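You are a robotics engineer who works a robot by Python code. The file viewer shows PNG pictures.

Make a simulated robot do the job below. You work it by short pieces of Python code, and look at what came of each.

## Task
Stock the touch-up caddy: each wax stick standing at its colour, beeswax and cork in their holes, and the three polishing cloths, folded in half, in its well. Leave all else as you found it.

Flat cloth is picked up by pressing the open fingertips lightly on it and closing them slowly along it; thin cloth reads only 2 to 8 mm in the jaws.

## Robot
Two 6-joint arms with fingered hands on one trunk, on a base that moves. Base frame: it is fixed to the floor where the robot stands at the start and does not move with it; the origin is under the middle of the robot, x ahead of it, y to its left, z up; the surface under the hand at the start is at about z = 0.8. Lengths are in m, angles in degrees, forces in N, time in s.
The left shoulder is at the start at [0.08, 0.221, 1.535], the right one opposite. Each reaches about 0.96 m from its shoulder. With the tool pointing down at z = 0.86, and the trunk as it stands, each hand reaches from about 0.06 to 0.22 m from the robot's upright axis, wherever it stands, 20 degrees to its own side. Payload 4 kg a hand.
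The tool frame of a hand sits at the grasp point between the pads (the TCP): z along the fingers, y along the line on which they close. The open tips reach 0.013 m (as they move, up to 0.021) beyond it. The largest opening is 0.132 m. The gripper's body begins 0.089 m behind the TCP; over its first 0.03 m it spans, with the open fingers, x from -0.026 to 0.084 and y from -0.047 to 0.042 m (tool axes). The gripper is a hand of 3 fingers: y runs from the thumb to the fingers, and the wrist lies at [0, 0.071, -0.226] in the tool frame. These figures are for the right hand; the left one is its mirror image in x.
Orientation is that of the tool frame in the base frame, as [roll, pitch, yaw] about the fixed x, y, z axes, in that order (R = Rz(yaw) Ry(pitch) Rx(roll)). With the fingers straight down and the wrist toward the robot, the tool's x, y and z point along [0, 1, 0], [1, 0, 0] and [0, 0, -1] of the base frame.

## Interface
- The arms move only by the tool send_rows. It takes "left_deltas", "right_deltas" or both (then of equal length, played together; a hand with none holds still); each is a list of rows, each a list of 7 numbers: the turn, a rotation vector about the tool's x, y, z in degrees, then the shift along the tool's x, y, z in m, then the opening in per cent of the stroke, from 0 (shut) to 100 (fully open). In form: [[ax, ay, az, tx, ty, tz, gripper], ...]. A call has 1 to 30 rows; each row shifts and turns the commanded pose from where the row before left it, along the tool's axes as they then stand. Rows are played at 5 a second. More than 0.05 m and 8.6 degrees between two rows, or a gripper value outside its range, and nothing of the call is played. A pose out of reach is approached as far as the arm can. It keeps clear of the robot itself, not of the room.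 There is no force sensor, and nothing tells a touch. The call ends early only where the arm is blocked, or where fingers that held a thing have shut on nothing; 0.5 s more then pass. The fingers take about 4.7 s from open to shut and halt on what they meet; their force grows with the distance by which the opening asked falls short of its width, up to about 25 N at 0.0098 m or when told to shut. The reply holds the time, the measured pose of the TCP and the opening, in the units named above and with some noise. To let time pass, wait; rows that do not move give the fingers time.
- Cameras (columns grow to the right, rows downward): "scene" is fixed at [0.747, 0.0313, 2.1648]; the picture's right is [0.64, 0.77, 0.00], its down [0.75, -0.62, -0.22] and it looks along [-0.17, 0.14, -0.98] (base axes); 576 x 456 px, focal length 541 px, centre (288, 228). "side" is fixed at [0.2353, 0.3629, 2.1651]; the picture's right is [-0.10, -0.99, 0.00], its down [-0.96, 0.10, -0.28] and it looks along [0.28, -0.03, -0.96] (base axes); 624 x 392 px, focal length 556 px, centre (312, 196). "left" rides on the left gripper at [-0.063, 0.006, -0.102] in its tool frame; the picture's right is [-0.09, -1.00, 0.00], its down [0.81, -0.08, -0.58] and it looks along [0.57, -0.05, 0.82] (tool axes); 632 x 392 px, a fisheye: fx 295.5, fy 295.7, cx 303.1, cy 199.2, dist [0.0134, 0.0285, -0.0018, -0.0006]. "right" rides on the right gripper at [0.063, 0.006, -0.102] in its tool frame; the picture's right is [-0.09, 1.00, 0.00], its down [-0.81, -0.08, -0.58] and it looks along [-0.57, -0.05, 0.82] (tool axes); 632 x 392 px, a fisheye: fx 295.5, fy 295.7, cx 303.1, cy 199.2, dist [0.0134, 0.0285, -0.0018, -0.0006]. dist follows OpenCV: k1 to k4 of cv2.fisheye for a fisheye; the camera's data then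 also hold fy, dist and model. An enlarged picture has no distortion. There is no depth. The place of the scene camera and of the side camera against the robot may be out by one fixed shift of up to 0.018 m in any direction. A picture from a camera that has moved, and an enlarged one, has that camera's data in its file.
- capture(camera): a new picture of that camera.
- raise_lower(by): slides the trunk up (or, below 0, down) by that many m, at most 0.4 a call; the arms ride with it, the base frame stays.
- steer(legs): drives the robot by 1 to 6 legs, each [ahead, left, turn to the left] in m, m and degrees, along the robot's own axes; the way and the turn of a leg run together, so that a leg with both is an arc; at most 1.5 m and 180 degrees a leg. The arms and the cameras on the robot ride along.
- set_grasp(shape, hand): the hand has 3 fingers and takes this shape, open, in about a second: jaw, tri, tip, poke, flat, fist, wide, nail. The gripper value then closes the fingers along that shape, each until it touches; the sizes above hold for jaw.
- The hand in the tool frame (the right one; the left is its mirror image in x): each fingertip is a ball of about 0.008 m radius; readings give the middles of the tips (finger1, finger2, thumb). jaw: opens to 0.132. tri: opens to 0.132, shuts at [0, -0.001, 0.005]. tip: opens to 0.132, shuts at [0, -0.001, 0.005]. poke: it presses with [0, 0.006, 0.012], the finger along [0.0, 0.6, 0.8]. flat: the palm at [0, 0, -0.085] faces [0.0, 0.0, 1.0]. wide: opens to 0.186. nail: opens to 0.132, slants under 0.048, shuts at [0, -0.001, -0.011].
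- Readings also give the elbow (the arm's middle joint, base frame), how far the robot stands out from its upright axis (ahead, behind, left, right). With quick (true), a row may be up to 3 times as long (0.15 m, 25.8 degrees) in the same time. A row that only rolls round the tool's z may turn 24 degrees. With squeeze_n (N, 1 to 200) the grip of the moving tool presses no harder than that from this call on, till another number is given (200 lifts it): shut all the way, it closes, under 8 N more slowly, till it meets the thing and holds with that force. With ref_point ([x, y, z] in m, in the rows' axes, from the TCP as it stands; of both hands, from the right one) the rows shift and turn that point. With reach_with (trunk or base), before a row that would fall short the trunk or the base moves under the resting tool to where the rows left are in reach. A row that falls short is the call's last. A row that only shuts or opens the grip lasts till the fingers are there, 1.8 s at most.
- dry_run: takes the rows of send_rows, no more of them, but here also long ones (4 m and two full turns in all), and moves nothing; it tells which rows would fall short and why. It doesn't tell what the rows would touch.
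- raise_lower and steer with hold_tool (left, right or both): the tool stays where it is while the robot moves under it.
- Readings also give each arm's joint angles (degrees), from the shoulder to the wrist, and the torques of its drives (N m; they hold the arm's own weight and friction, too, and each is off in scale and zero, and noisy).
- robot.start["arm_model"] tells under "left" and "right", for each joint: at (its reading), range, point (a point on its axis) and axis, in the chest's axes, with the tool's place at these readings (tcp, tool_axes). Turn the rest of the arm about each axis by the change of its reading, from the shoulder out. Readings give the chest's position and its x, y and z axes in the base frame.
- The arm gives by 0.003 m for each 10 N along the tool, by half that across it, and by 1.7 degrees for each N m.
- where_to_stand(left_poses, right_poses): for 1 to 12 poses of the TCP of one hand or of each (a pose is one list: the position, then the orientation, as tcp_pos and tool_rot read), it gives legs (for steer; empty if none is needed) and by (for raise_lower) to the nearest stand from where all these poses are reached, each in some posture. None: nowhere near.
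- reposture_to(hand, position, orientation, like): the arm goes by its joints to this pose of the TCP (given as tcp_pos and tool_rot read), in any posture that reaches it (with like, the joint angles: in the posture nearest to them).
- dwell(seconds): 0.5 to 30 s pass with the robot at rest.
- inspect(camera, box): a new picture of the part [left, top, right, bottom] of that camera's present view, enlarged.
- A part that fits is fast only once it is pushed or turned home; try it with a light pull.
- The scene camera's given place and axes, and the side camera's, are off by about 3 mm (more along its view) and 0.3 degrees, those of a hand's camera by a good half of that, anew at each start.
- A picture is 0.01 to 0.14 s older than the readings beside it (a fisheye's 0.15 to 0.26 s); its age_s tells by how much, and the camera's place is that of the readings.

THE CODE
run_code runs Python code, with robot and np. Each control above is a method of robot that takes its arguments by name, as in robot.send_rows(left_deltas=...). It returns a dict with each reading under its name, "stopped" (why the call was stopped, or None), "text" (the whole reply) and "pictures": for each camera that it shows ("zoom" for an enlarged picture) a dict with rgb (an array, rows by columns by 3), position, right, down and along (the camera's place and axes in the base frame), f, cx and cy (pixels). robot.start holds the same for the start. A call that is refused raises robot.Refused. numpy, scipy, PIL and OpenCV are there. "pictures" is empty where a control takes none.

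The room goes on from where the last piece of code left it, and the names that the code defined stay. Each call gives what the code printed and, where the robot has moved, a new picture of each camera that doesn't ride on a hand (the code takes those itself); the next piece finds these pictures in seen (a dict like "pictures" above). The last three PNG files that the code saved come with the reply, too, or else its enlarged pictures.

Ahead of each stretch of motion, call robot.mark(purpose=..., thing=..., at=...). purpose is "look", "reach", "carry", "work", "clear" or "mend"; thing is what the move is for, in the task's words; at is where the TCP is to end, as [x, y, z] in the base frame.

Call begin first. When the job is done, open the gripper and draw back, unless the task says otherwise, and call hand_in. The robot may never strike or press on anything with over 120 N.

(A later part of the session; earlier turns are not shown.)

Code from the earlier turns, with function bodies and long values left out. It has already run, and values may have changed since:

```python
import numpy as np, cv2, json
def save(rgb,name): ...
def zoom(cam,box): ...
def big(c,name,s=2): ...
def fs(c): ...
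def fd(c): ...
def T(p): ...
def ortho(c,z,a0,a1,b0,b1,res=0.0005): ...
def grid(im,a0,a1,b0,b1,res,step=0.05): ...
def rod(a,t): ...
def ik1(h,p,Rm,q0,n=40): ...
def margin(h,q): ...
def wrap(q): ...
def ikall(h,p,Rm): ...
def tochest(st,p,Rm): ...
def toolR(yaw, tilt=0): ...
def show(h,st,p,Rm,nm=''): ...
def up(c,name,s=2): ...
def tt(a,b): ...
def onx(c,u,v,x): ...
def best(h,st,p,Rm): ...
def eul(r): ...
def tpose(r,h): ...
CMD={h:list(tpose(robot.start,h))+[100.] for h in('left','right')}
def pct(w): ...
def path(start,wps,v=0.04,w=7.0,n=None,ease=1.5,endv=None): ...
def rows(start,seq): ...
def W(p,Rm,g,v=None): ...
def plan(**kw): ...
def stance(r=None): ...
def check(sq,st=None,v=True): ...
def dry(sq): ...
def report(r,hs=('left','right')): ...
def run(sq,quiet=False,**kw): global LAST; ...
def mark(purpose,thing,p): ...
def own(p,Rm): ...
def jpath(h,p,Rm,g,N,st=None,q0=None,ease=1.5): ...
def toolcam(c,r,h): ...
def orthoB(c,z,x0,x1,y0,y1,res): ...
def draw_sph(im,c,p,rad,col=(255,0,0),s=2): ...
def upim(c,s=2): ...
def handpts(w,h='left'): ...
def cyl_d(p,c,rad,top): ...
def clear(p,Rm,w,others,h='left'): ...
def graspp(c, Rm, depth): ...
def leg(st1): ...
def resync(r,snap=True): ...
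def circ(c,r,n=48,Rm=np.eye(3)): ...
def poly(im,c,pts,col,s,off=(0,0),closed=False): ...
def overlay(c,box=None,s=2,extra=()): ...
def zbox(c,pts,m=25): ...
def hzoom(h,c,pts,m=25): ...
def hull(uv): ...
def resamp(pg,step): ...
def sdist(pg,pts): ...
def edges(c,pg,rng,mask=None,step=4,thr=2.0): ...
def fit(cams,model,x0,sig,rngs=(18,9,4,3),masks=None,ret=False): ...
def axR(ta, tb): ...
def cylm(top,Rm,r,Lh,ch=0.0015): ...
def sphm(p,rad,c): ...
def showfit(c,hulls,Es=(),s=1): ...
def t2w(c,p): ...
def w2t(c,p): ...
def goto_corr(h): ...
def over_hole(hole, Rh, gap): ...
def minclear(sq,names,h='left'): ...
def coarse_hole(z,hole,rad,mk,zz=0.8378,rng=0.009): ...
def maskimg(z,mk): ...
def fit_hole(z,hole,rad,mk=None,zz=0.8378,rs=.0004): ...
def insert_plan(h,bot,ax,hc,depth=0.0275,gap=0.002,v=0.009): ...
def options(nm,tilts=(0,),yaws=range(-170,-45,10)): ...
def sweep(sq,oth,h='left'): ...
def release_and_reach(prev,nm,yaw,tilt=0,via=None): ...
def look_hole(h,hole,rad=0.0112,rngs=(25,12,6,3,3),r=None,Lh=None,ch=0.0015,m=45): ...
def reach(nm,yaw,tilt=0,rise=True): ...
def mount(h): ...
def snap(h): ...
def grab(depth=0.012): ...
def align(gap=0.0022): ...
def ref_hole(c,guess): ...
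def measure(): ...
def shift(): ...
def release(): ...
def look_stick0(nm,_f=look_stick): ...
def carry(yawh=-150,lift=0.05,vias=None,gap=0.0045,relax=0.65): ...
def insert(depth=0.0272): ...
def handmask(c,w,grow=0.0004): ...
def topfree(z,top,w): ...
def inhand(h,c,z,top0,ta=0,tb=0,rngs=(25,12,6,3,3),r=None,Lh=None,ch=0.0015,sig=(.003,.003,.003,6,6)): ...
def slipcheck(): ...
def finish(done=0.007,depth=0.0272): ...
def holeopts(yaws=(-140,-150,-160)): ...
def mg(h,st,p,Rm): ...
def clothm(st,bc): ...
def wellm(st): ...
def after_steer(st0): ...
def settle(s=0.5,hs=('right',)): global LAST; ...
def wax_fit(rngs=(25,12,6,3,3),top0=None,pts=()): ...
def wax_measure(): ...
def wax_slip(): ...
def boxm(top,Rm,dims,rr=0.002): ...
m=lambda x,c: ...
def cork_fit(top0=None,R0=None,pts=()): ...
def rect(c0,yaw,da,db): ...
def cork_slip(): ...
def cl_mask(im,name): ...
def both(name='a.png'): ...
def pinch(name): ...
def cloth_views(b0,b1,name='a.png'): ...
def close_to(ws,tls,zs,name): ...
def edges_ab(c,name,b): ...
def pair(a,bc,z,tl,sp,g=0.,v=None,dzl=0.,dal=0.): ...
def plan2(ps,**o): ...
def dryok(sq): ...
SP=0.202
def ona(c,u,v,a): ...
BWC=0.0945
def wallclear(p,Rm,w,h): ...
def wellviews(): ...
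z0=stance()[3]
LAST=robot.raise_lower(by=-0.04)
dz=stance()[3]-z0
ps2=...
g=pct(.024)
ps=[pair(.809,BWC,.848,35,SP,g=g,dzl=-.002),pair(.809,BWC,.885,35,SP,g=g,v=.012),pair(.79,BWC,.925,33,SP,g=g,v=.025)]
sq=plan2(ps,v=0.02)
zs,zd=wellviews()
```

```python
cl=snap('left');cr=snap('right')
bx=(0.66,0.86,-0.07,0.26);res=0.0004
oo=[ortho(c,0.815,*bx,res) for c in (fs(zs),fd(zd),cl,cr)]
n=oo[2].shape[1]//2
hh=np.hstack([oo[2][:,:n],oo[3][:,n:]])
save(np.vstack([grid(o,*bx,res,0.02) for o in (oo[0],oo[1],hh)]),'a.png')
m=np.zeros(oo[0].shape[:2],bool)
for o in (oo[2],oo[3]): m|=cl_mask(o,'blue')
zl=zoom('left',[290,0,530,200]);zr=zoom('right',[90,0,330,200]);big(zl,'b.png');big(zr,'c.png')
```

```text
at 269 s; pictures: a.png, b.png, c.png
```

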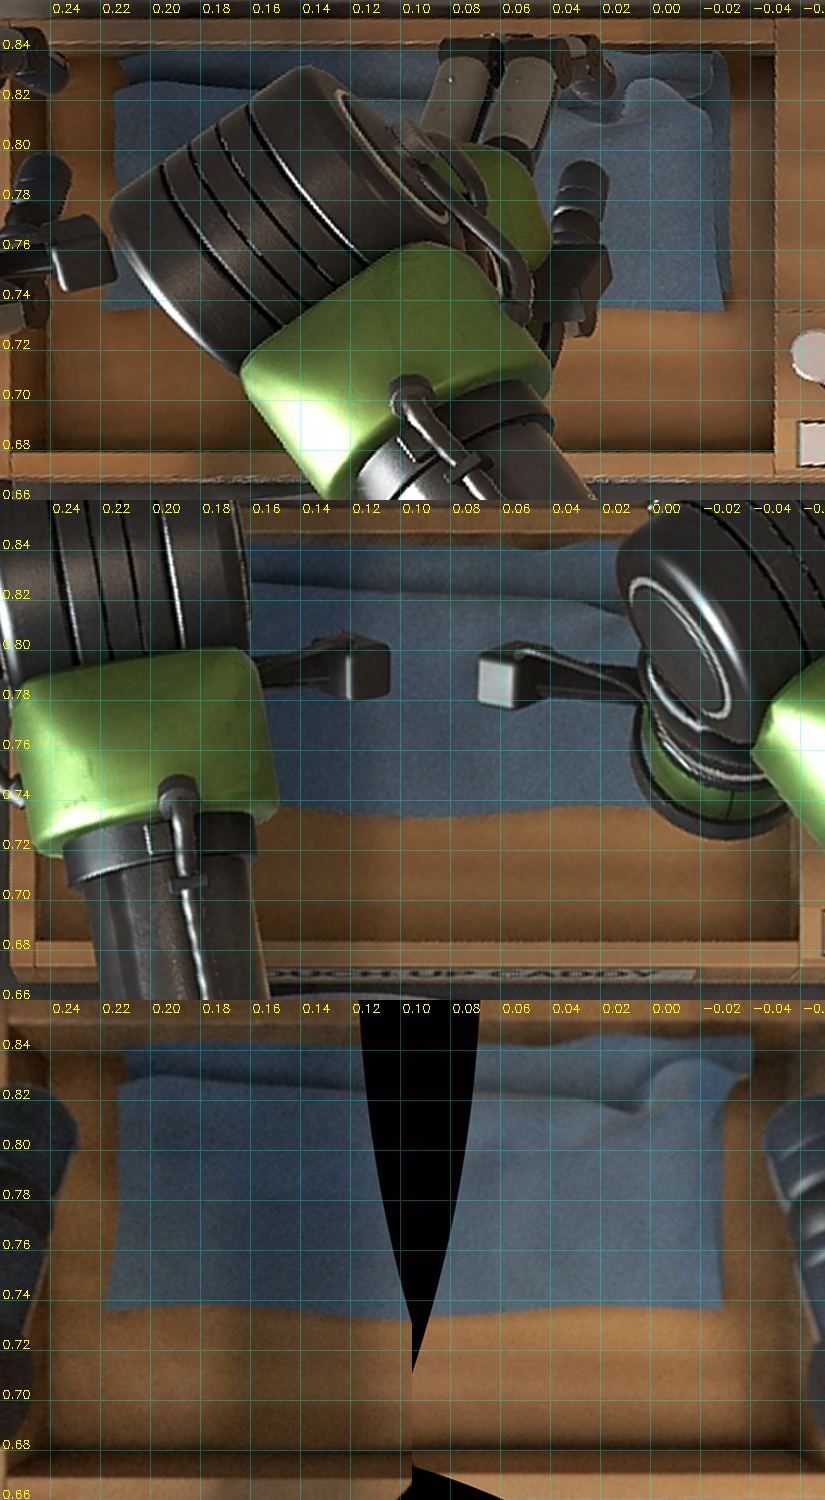

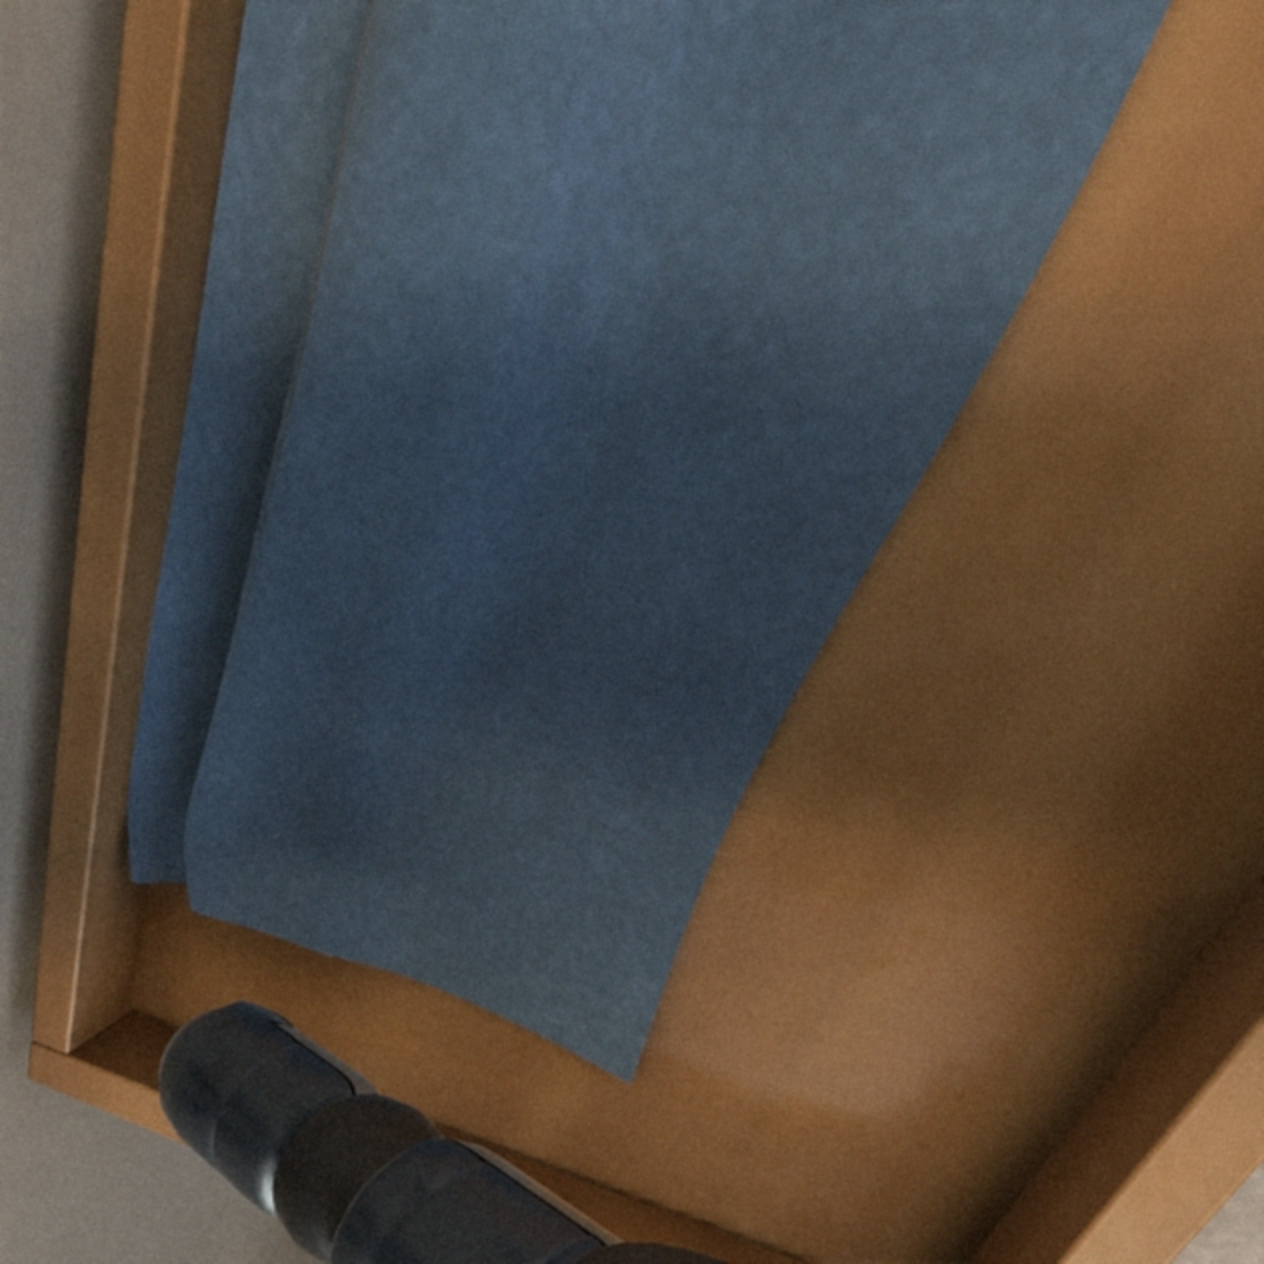

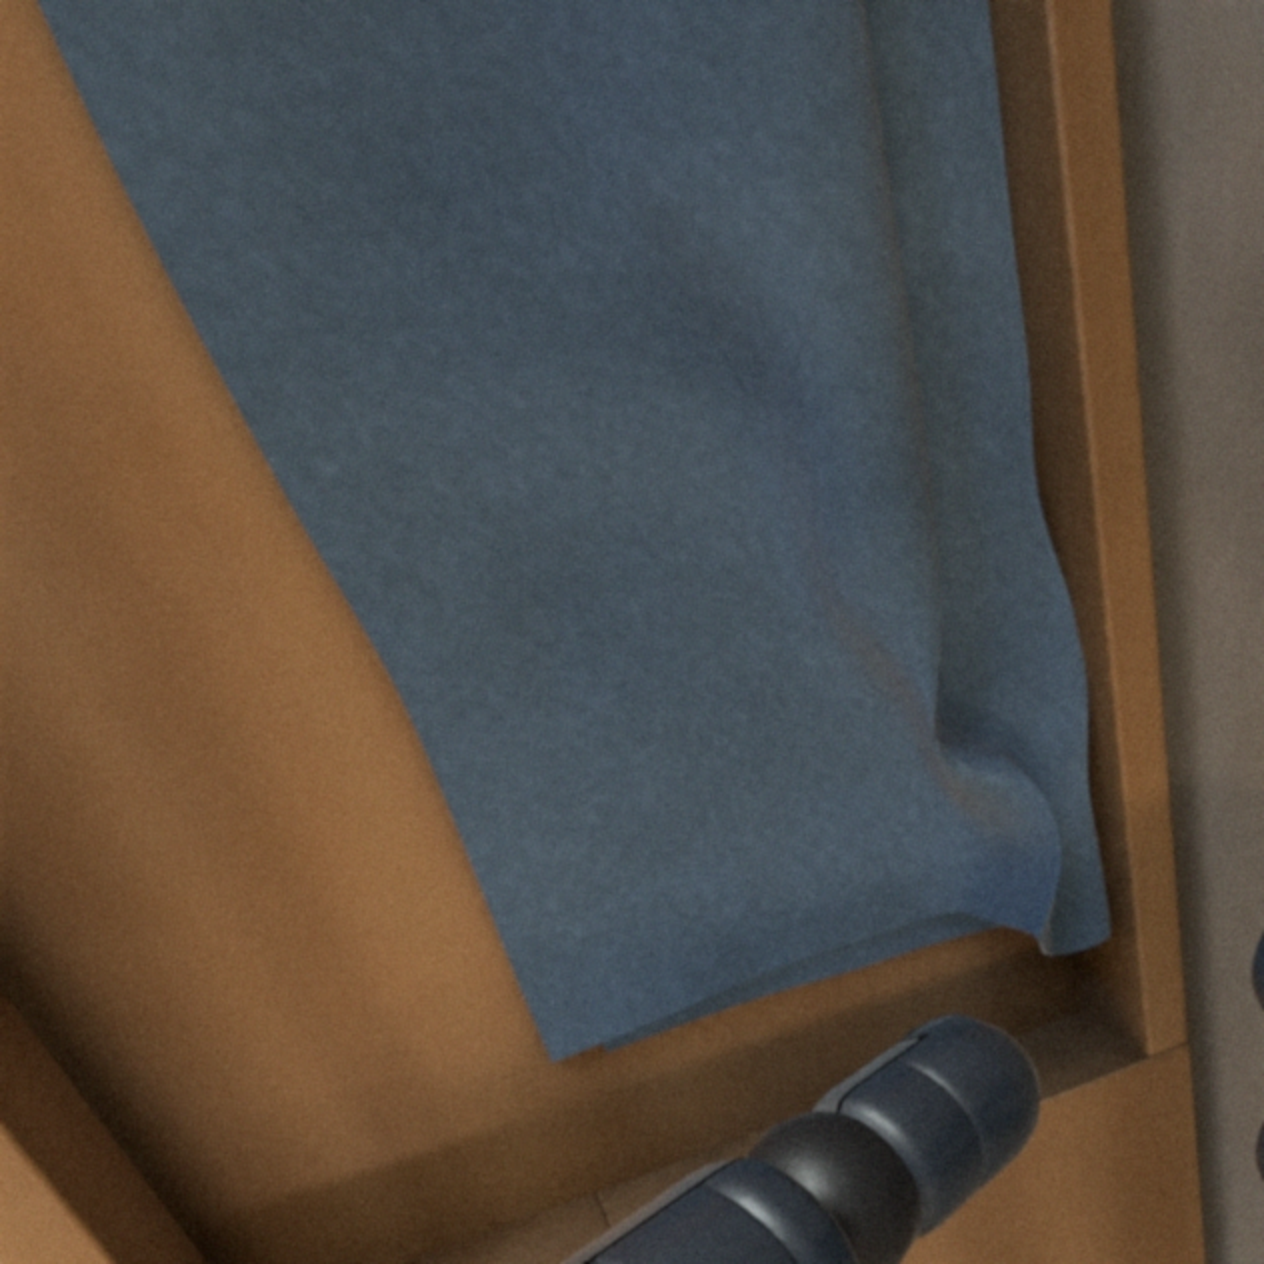

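```python
def meas(h,n=1):
    return T(np.array(LAST[h+'_tcp_pos'])),None
print(LAST['left_fingertips'],LAST['right_fingertips'])
def thumb_off(tl,w):
    v=toolR(0,tl)@np.array([0,-w/2-.009,.004]);return v[0],v[2]-.008
st=stance()
for tl in (20,23,26):
    da,dz=thumb_off(tl,.023);z=.8135-dz
    print(tl,round(da,4),round(z,4))
    for a in (.785,.78,.76,.755,.75):
        q,ok=ik1('right',*tochest(st,np.array([a,-.003,z]),toolR(0,tl)),np.array(LAST['right_joint angles'],float))
        print('  ',a,wallclear(np.array([a,.19,z]),toolR(0,tl),.023,'left'),ok,round(q[3]))
```

```text
[[-0.0116, 0.0193, 0.0045], [0.0114, 0.0201, 0.0055], [-0.0002, -0.0211, 0.0042]] [[0.0118, 0.0201, 0.0056], [-0.0126, 0.0197, 0.0051], [-0.0005, -0.0209, 0.0047]]
20 -0.0179 0.8323
   0.785 (35, 16) False 9
   0.78 (30, 21) False 7
   0.76 (12, 41) True 23
   0.755 (7, 46) True 27
   0.75 (4, 51) True 31
23 -0.0173 0.8332
   0.785 (34, 28) False 22
   0.78 (29, 33) False 13
   0.76 (10, 53) True 32
   0.755 (5, 58) True 35
   0.75 (1, 63) True 37
26 -0.0167 0.8341
   0.785 (33, 31) True 22
   0.78 (28, 36) True 27
   0.76 (9, 56) True 38
   0.755 (4, 61) True 40
   0.75 (-1, 66) True 42
at 269 s; pictures: none, as the robot has not moved
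```

```python
def resync(n=4):
    ps_={h:[] for h in CMD}
    for h in CMD:
        p,Rm=tpose(LAST,h);CMD[h][0]=np.array(p,float)
resync()
cl0,cr0=cl,cr
g=pct(.024);SP2=.192;BC2=.0925
ps=[pair(.786,BC2,.86,27,SP2,g=g),pair(.785,BC2,.839,26,SP2,g=g,v=.008)]
sq=plan2(ps,v=0.022);check(sq);assert dryok(sq)
mark('reach','blue polishing cloth',[.785,BC2,.839]);run(sq);settle(0.5,('left','right'))
print(LAST['left_fingertips'],LAST['right_fingertips'],LAST['left_joint torques'],LAST['right_joint torques'])
cl,cr=both('a.png')
```

```text
left 8 margins [15, 16, 18, 19, 21, 22, 22, 23] end [  8.  14.  65.  -2. -92.  -8.]
right 8 margins [23, 26, 29, 32, 34, 29, 25, 25] end [-35.  37.  27.   8. -76.  32.]
left [0.7854 0.1889 0.8396] err mm [0.4 0.4 0.6] deg [-0.3  -0.3  -0.16] w 0.0224 q [8.4, 12.4, 0.0, 67.1, -1.9, -92.9, -8.7]
right [ 0.7857 -0.0036  0.8385] err mm [ 0.7 -0.1 -0.5] deg [-0.4   0.1  -0.06] w 0.0235 q [-35.4, 35.3, 0.0, 30.5, 8.0, -77.5, 33.0]
t 271.3 stopped None stance [ 0.2254 -0.0967  0.1427  1.5329]
left [0.7853 0.1889 0.8394] err mm [0.3 0.4 0.4] deg [-0.3  -0.2  -0.16] w 0.0224 q [8.4, 12.4, 0.0, 67.1, -1.9, -92.9, -8.7]
right [ 0.7859 -0.0033  0.8385] err mm [ 0.9  0.2 -0.5] deg [-0.3   0.1   0.04] w 0.0235 q [-35.4, 35.3, 0.0, 30.4, 8.1, -77.5, 32.9]
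t 271.8 stopped None stance [ 0.2254 -0.0967  0.1427  1.5329]
[[-0.0116, 0.0193, 0.0045], [0.0114, 0.0201, 0.0055], [-0.0002, -0.0211, 0.0042]] [[0.0118, 0.0201, 0.0056], [-0.0126, 0.0197, 0.0051], [-0.0005, -0.0209, 0.0047]] [0.31, 12.41, 0.03, 7.06, 0.01, -0.17, -0.06] [-0.23, 19.7, 1.57, 6.08, -0.12, -0.23, -0.02]
at 272 s; pictures: scene, side, a.png
```

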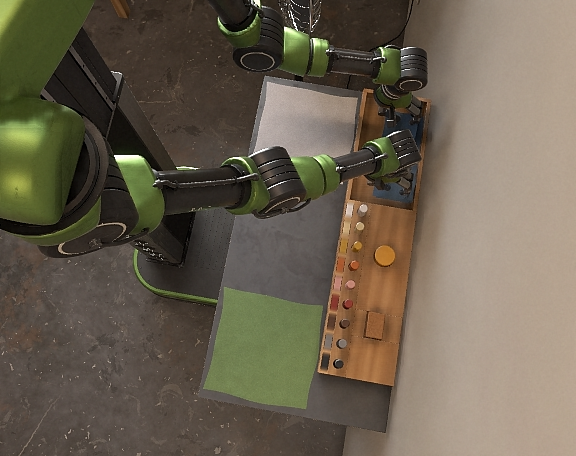

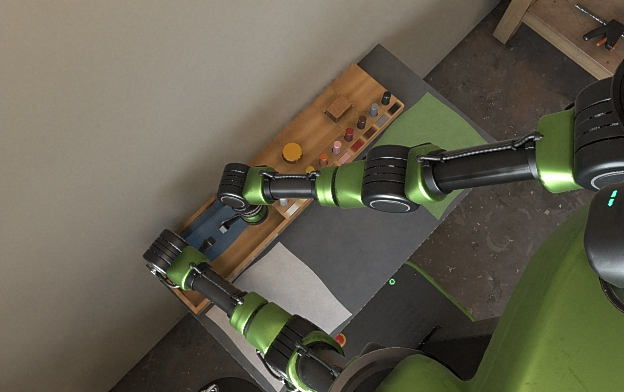

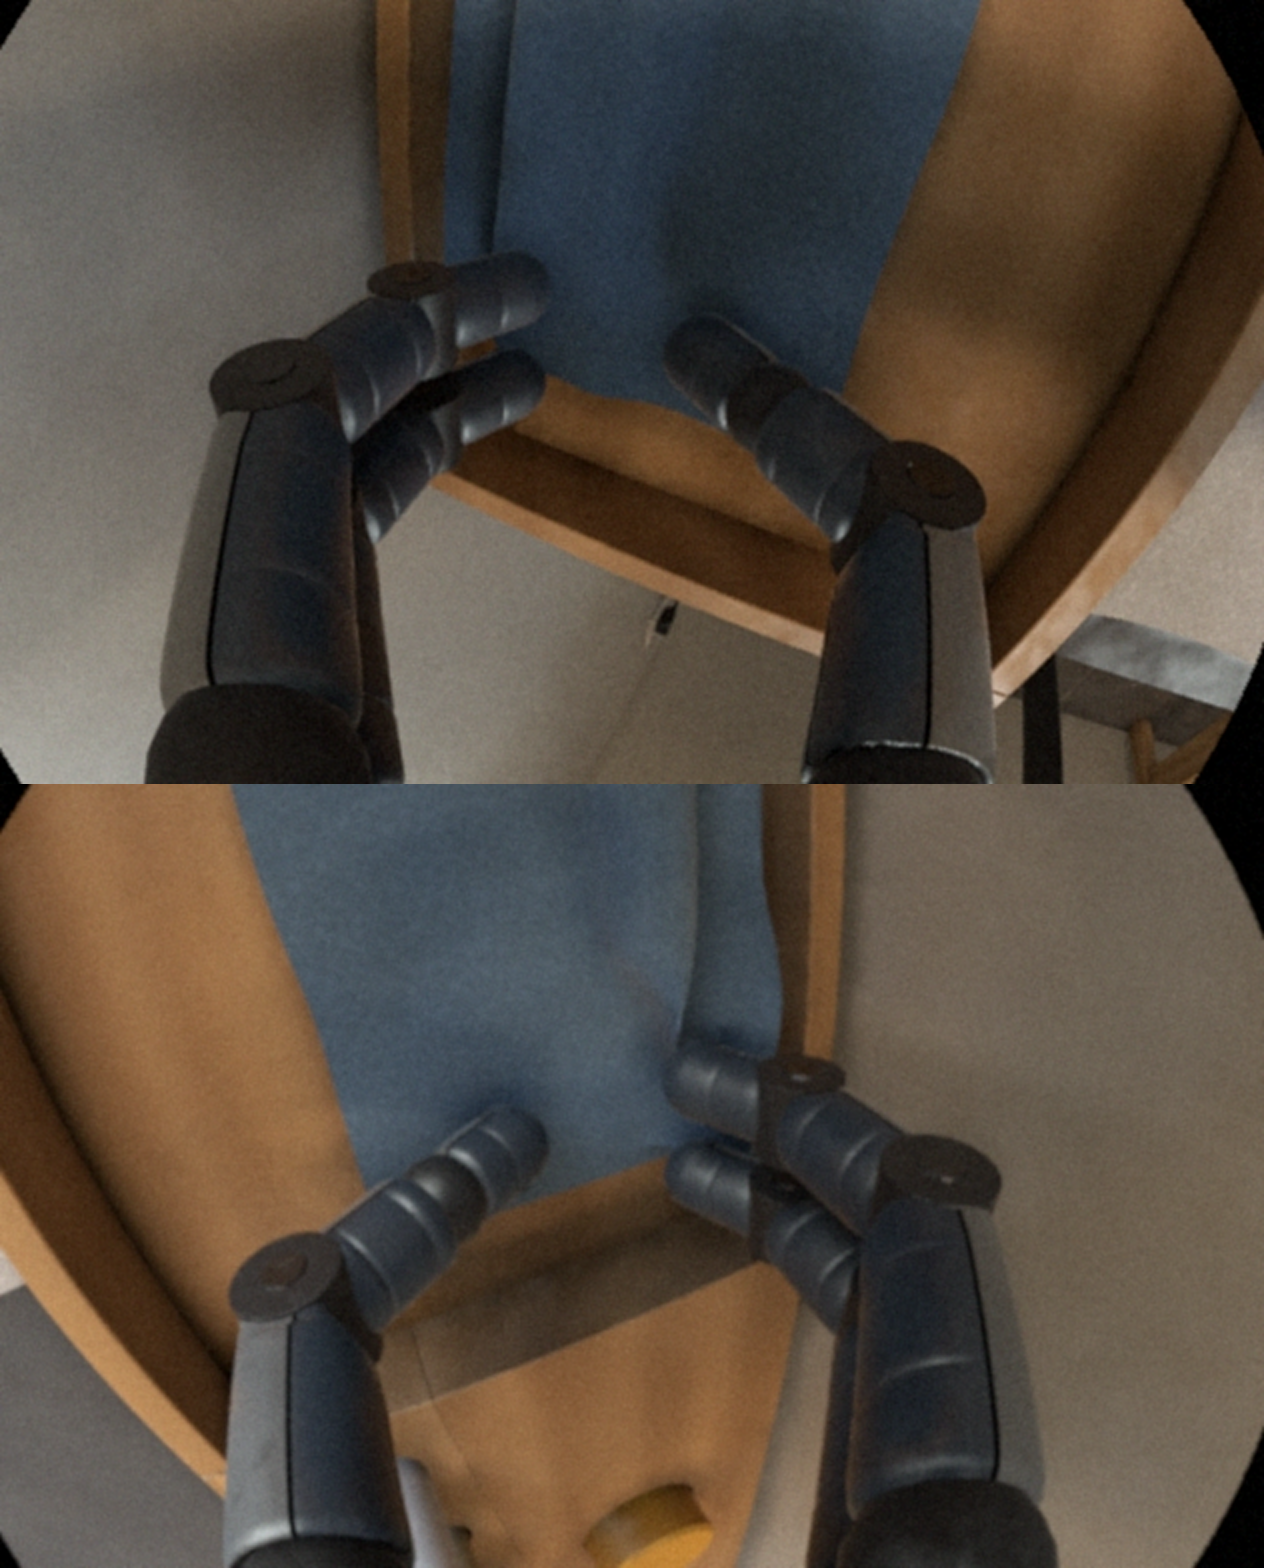

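```python
def edge_a(c,z,b,a0=.70,a1=.76,name='blue'):
    o=ortho(c,z,a0,a1,b-.004,b+.004,.0002);m=cl_mask(o,name).mean(1);return a1-.0002*m.sum()
def edge_b(c,z,a,b0,b1,left,name='blue'):
    o=ortho(c,z,a-.002,a+.002,b0,b1,.0002);m=cl_mask(o,name).mean(0);return (b0+.0002*m.sum()) if left else (b1-.0002*m.sum())
for z in (.808,.811,.814,.817,.82):
    print(z,[round((edge_b(c,z,.789,.20,.226,True))*1000,1) for c in (cl0,cl)],[round((edge_b(c,z,.785,-.042,-.018,False))*1000,1) for c in (cr0,cr)],
      [round(edge_a(c,z,.17)*1000,1) for c in (cl0,cl)],[round(edge_a(c,z,.02)*1000,1) for c in (cr0,cr)])
```

```text
0.808 [np.float64(213.8), np.float64(217.6)] [np.float64(-30.6), np.float64(-18.2)] [np.float64(739.1), np.float64(738.4)] [np.float64(740.0), np.float64(738.1)]
0.811 [np.float64(212.5), np.float64(215.7)] [np.float64(-29.3), np.float64(-18.5)] [np.float64(739.1), np.float64(738.5)] [np.float64(739.9), np.float64(738.3)]
0.814 [np.float64(211.4), np.float64(213.8)] [np.float64(-27.9), np.float64(-18.2)] [np.float64(739.1), np.float64(738.7)] [np.float64(739.8), np.float64(738.5)]
0.817 [np.float64(210.2), np.float64(211.9)] [np.float64(-26.6), np.float64(-18.2)] [np.float64(739.1), np.float64(738.9)] [np.float64(739.7), np.float64(738.7)]
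0.82 [np.float64(209.0), np.float64(210.0)] [np.float64(-25.4), np.float64(-18.4)] [np.float64(739.2), np.float64(739.1)] [np.float64(739.6), np.float64(738.9)]
at 272 s; pictures: none, as the robot has not moved
```

```python
mark('work','blue polishing cloth',[.785,BC2,.833])
def down(dz,hs=('left','right')):
    sq={h:[(CMD[h][0]+[0,0,-dz if h in hs else 0],CMD[h][1],CMD[h][2])] for h in CMD};r=run(sq,quiet=True)
    for h in CMD: print(h,round(CMD[h][0][2],4),'err',np.round((tpose(r,h)[0]-CMD[h][0])*1000,1),r[h+'_fingertips'][2],r[h+'_gripper_width'],r[h+'_joint torques'])
down(.004);down(.002)
```

```text
left 0.835 err [0.6 0.1 0.5] [-0.0002, -0.0211, 0.0042] 0.0224 [0.28, 12.34, 0.26, 6.98, 0.05, -0.09, -0.03]
right 0.835 err [ 0.9  0.  -0.5] [-0.0005, -0.0209, 0.0047] 0.0235 [-0.11, 19.7, 1.3, 5.73, -0.13, -0.08, -0.09]
left 0.833 err [ 0.2 -0.2  0.8] [-0.0001, -0.0192, 0.0044] 0.0224 [0.23, 12.66, 0.16, 6.01, 0.09, -0.03, -0.06]
right 0.833 err [0.8 0.2 0.1] [-0.0003, -0.0199, 0.0034] 0.0241 [-0.09, 18.43, 0.69, 5.2, -0.01, 0.09, -0.1]
at 273 s; pictures: scene, side
```

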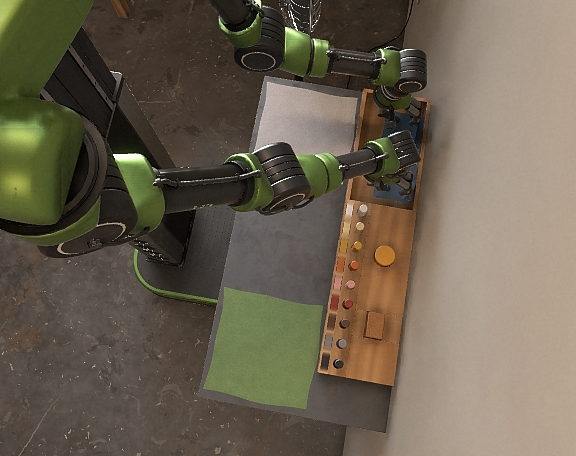

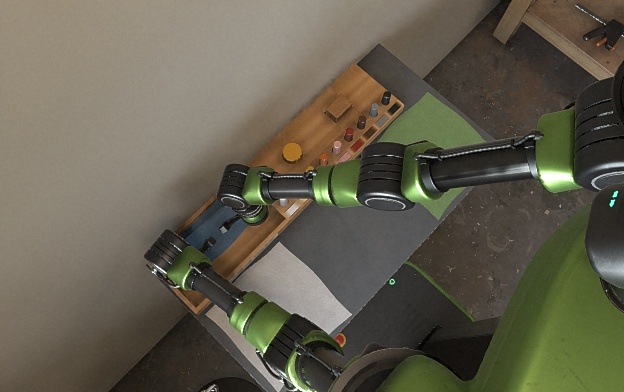

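```python
def drag(da,n,dz=0):
    sq={h:[(CMD[h][0]+np.array([da,0,dz])*(i+1)/n,CMD[h][1],CMD[h][2]) for i in range(n)] for h in CMD}
    mark('work','blue polishing cloth',(sq['left'][-1][0]+sq['right'][-1][0])/2);r=run(sq)
    for h in CMD: print(r[h+'_fingertips'][2],r[h+'_joint torques'])
def wellortho(name='a.png',z=.815):
    zs=zoom('scene',[335,80,445,220]);zd=zoom('side',[135,165,305,325]);cl=snap('left');cr=snap('right')
    bx=(0.66,0.86,-0.07,0.26);res=0.0004
    oo=[ortho(c,z,*bx,res) for c in (fs(zs),fd(zd),cl,cr)];n=oo[2].shape[1]//2
    hh=np.hstack([oo[2][:,:n],oo[3][:,n:]])
    save(np.vstack([grid(o,*bx,res,0.02) for o in (oo[0],oo[1],hh)]),name);return zs,zd,cl,cr
drag(-.014,4);settle(0.5,())
zs,zd,cl,cr=wellortho();big(zs,'b.png');both('c.png')
```

```text
left [0.7713 0.1882 0.8332] err mm [ 0.3 -0.3  0.2] deg [-0.3  -0.2  -0.16] w 0.0235 q [8.6, 10.4, 0.0, 68.6, -1.9, -92.5, -8.8]
right [ 0.7725 -0.0032  0.8337] err mm [1.5 0.3 0.7] deg [-0.3   0.1   0.14] w 0.0255 q [-36.2, 32.5, 0.0, 34.5, 8.2, -78.7, 33.9]
t 275.0 stopped None stance [ 0.2254 -0.0967  0.1427  1.5329]
[-0.0001, -0.0192, 0.0044] [0.12, 11.48, 0.36, 6.16, 0.05, -0.32, -0.06]
[0.0004, -0.0214, 0.0033] [-0.64, 16.01, 1.17, 5.3, 0.09, -0.38, -0.04]
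t 275.5 stopped None stance [ 0.2254 -0.0967  0.1427  1.5329]
at 275 s; pictures: scene, side, a.png, b.png, c.png
```

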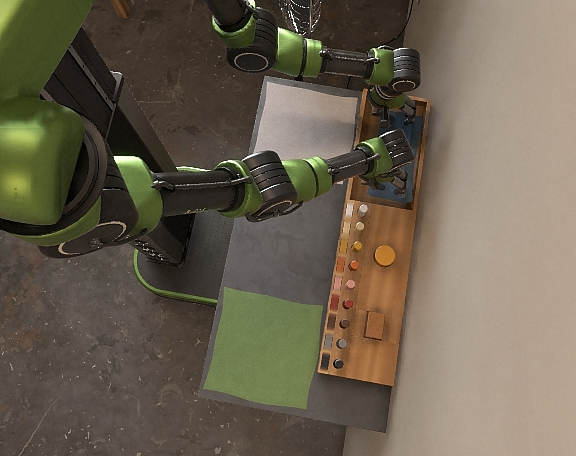

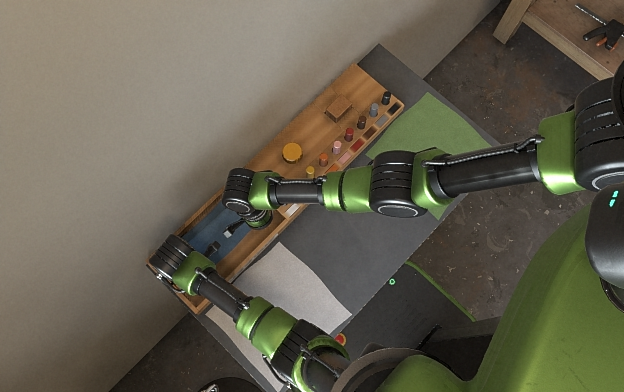

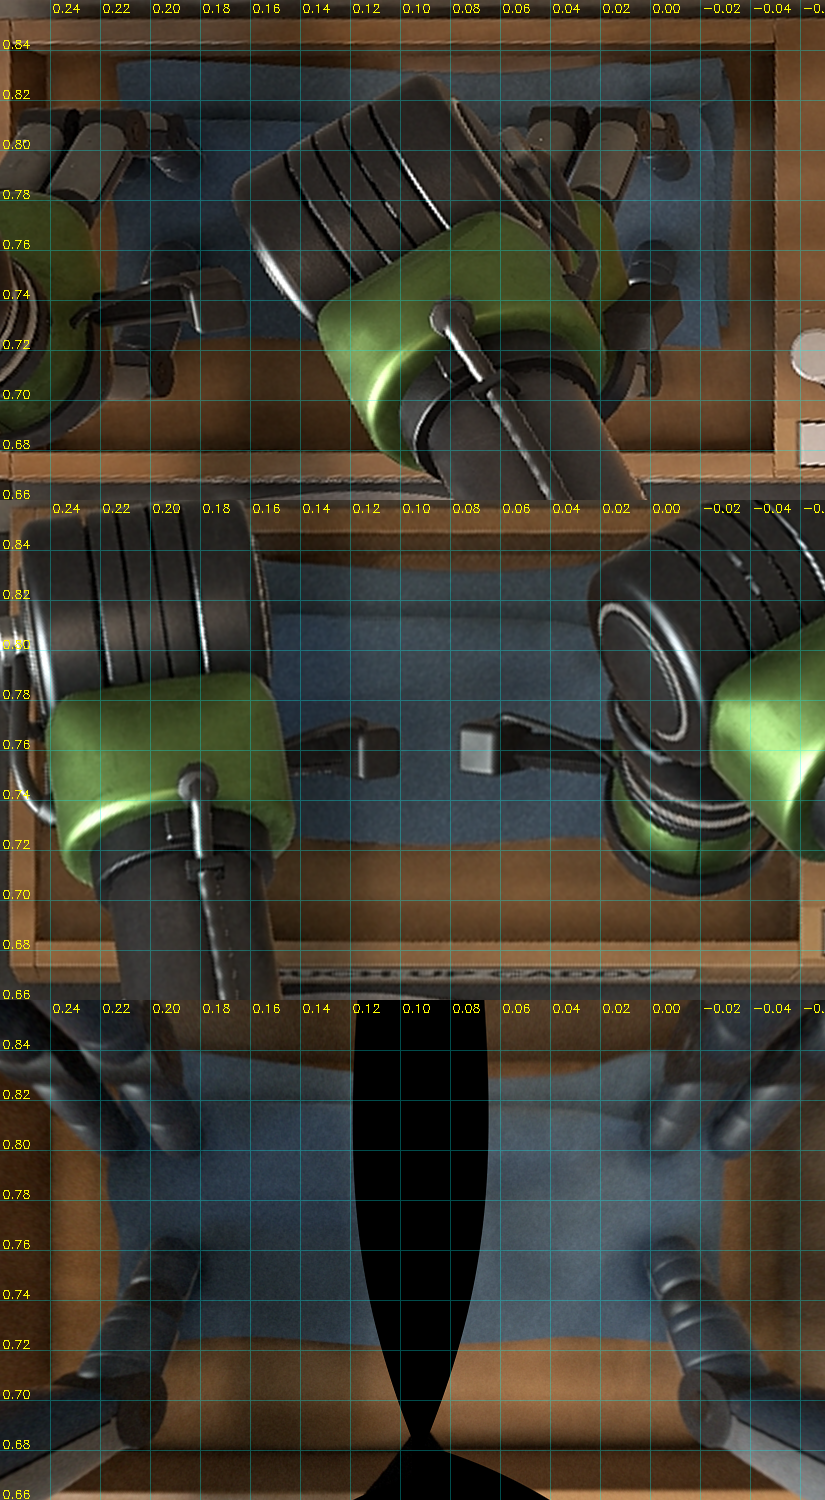

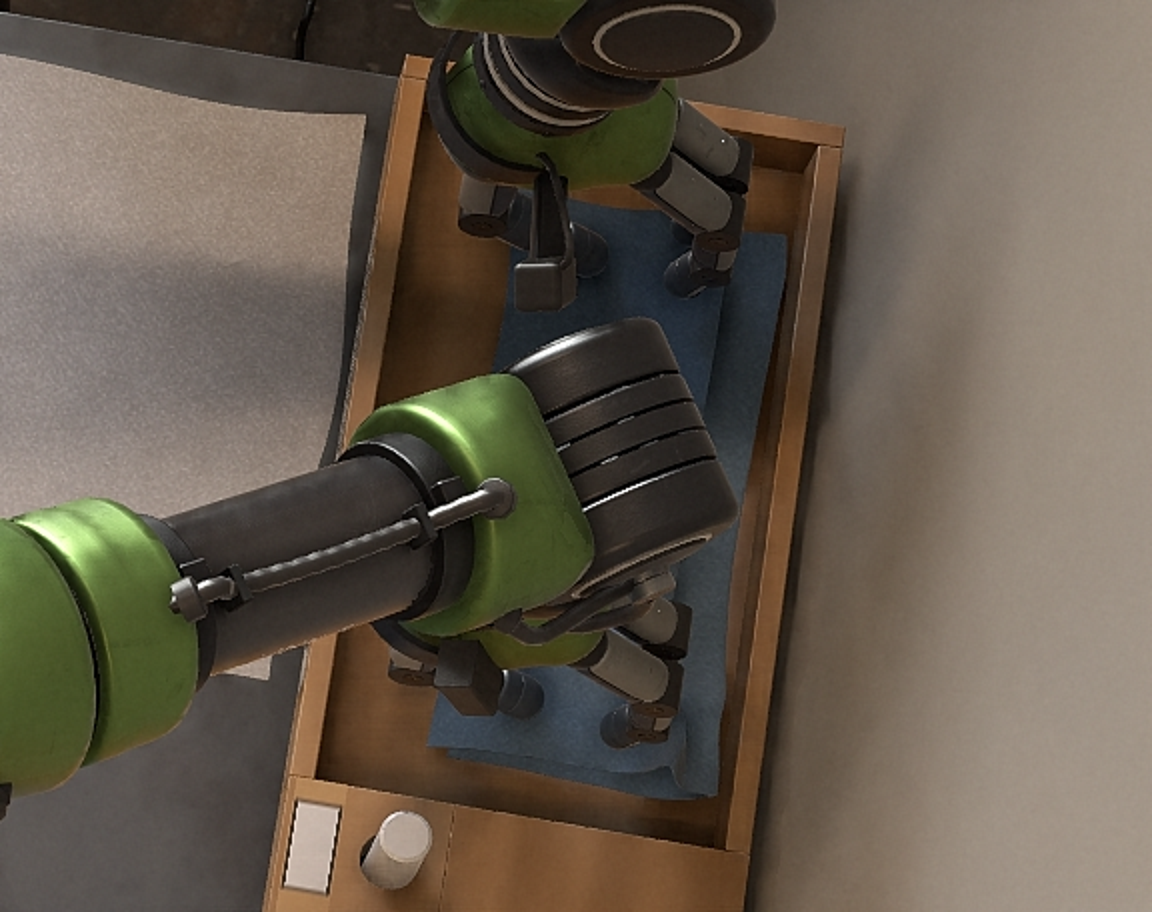

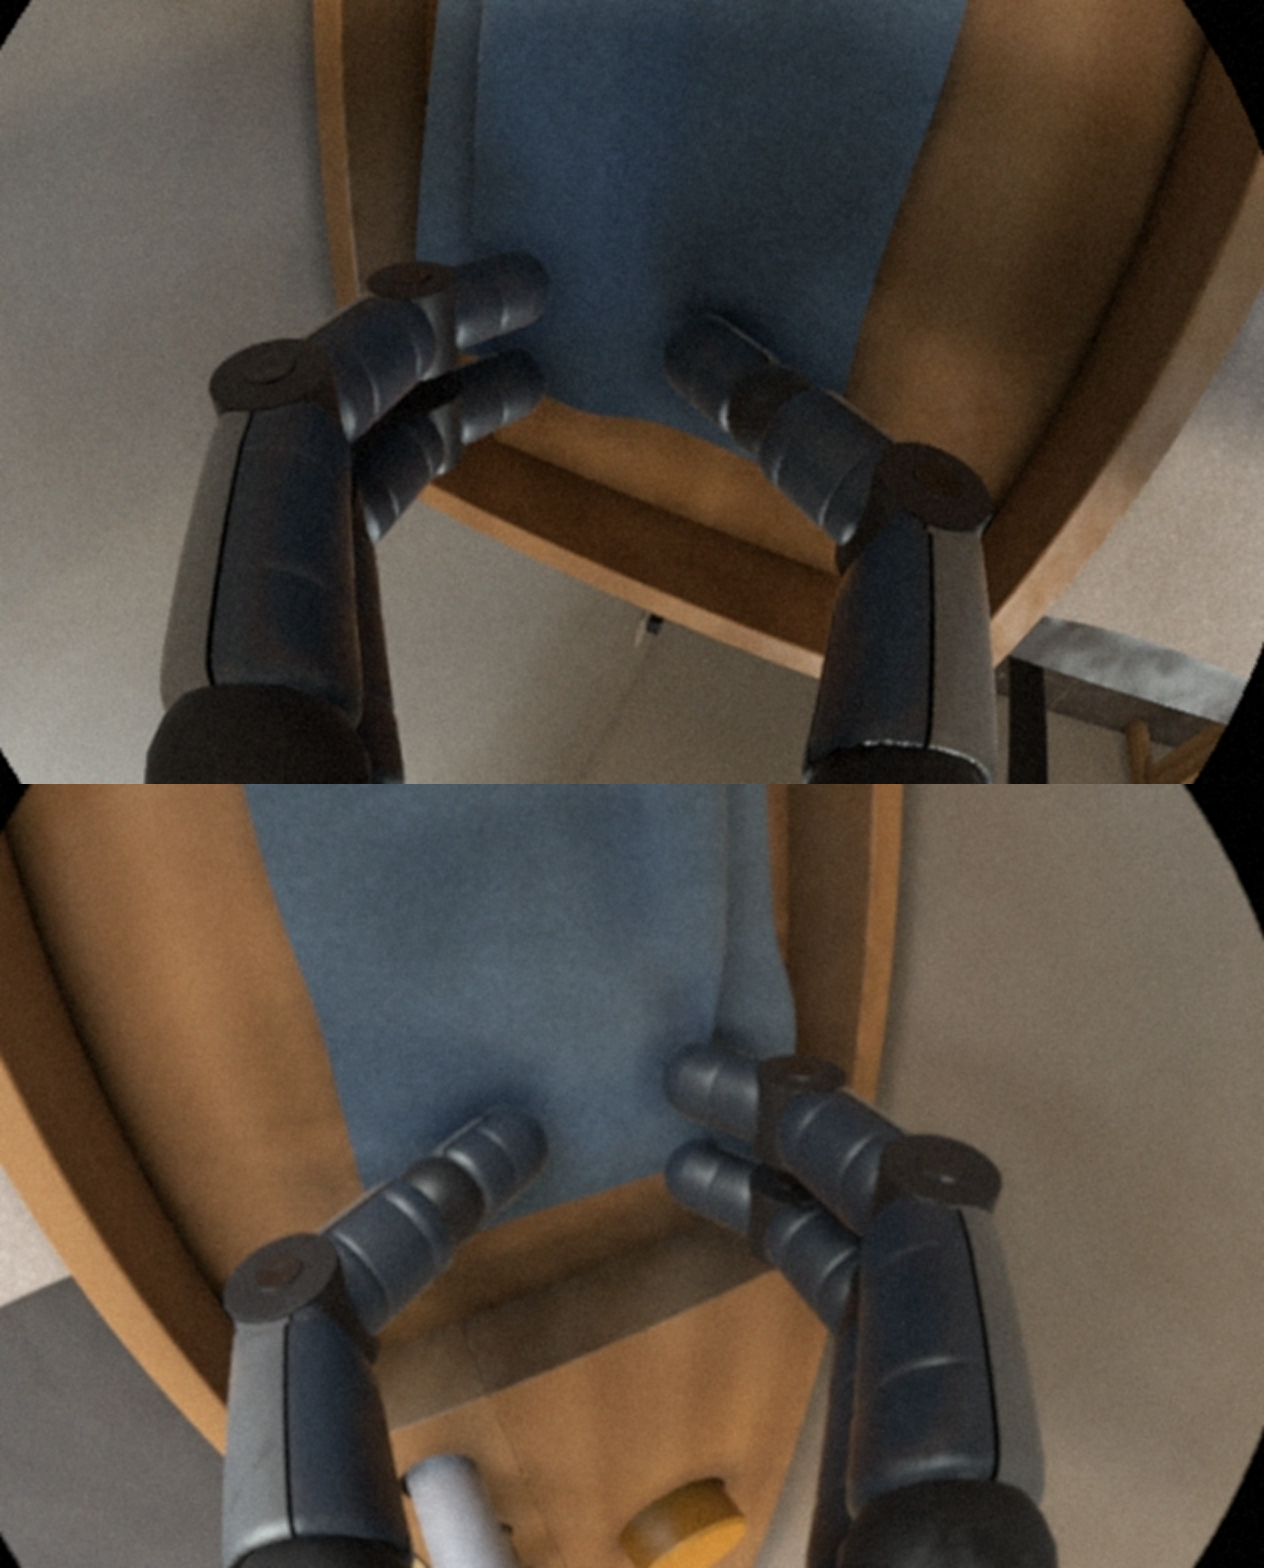

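```python
drag(-.010,3)
def trunk(by):
    global LAST
    z0=stance()[3];LAST=robot.raise_lower(by=by);dz=stance()[3]-z0;print('trunk',round(dz,4),LAST['stopped'])
    for h in CMD: CMD[h][0]=CMD[h][0]+[0,0,dz]
mark('clear','blue polishing cloth',[.761,BC2,.88]);trunk(0.048)
SPW=.198;BCW=.115;g=pct(.040)
ps=[pair(.70,.10,.895,27,.195,g=pct(.03)),pair(.62,.112,.888,20,SPW,g=pct(.038)),pair(.555,BCW,.86,11,SPW,g=g),pair(.530,BCW,.832,2,SPW,g=g,v=.015)]
sq=plan2(ps,v=0.035);check(sq);print(dryok(sq));print([wallclear(p,R_,g_/100*.132,'left')[0] for p,R_,g_ in sq['left']])
print(stance())
```

```text
left [0.7611 0.1887 0.8337] err mm [0.1 0.2 0.7] deg [-0.3  -0.2  -0.16] w 0.0235 q [8.9, 8.6, 0.0, 70.9, -2.0, -93.1, -9.1]
right [ 0.7619 -0.0035  0.8342] err mm [0.9 0.  1.2] deg [-0.3   0.1   0.04] w 0.0248 q [-36.9, 29.8, 0.0, 39.4, 8.3, -80.7, 34.8]
t 276.7 stopped None stance [ 0.2254 -0.0967  0.1427  1.5329]
[0.0004, -0.0211, 0.0038] [0.42, 10.04, 0.26, 5.77, -0.02, -0.35, -0.01]
[-0.0001, -0.0221, 0.0043] [-0.81, 16.39, 1.51, 4.72, 0.05, -0.33, -0.11]
trunk 0.0476 None
left 11 margins [22, 20, 19, 17, 14, 12, 10, 9, 8, 7, 7] end [  17.   -7.   78.  -11. -108.  -17.]
right 11 margins [33, 29, 27, 25, 22, 21, 21, 21, 21, 22, 22] end [-49.  17.  49.  28. -93.  44.]
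True
[44, 39, 34, 41, 49, 55, 70, 77, 83, 84, 83]
(np.float64(0.22535743767803443), np.float64(-0.09674458787545079), np.float64(0.1427272990655979), 1.5805)
at 278 s; pictures: scene, side
```

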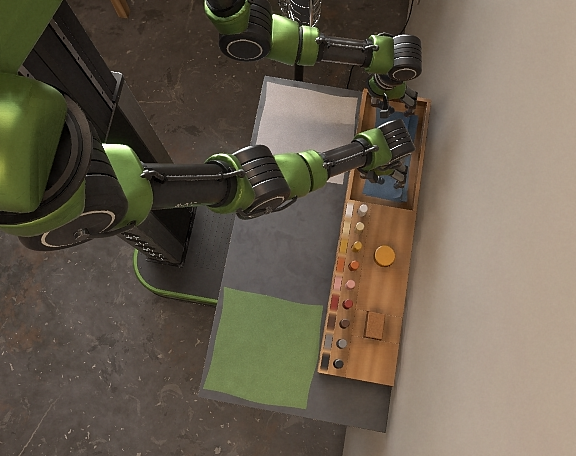

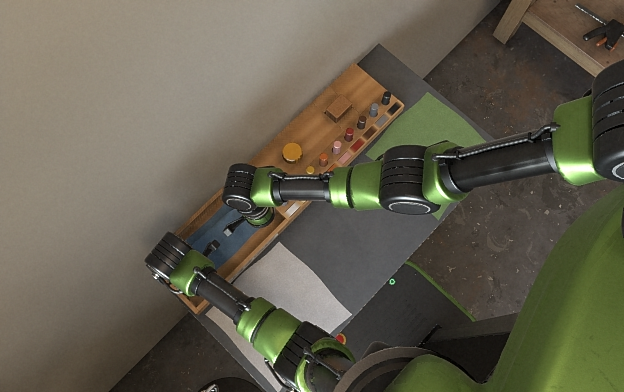

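```python
mark('reach','white polishing cloth',[.53,BCW,.832]);run(sq);settle(0.5,('left','right'))
cl,cr=cloth_views(-0.03,0.26)
zs=zoom('scene',[335,80,445,220]);zd=zoom('side',[135,165,305,325]);bx=(0.66,0.86,-0.07,0.26);res=0.0004
save(np.vstack([grid(ortho(c,.815,*bx,res),*bx,res,0.02) for c in (fs(zs),fd(zd))]),'c.png')
```

```text
left [0.5297 0.2147 0.8329] err mm [-0.3  0.7  0.9] deg [ 0.1  -0.2  -0.36] w 0.0374 q [17.4, -7.9, 0.0, 79.8, -11.5, -108.0, -17.8]
right [0.5303 0.0153 0.8332] err mm [ 0.3 -0.7  1.2] deg [-0.4  -0.    0.14] w 0.0374 q [-49.4, 16.2, 0.0, 50.7, 27.6, -93.5, 44.6]
t 280.7 stopped None stance [ 0.2254 -0.0967  0.1427  1.5805]
left [0.5301 0.2147 0.833 ] err mm [0.1 0.7 1. ] deg [ 0.1  -0.2  -0.36] w 0.0374 q [17.4, -7.8, 0.0, 79.8, -11.5, -107.9, -17.8]
right [0.5306 0.0154 0.8334] err mm [ 0.6 -0.6  1.4] deg [-0.4  -0.1   0.14] w 0.0374 q [-49.4, 16.2, 0.0, 50.7, 27.6, -93.5, 44.6]
t 281.2 stopped None stance [ 0.2254 -0.0967  0.1427  1.5805]
at 281 s; pictures: scene, side, b.png, a.png, c.png
```

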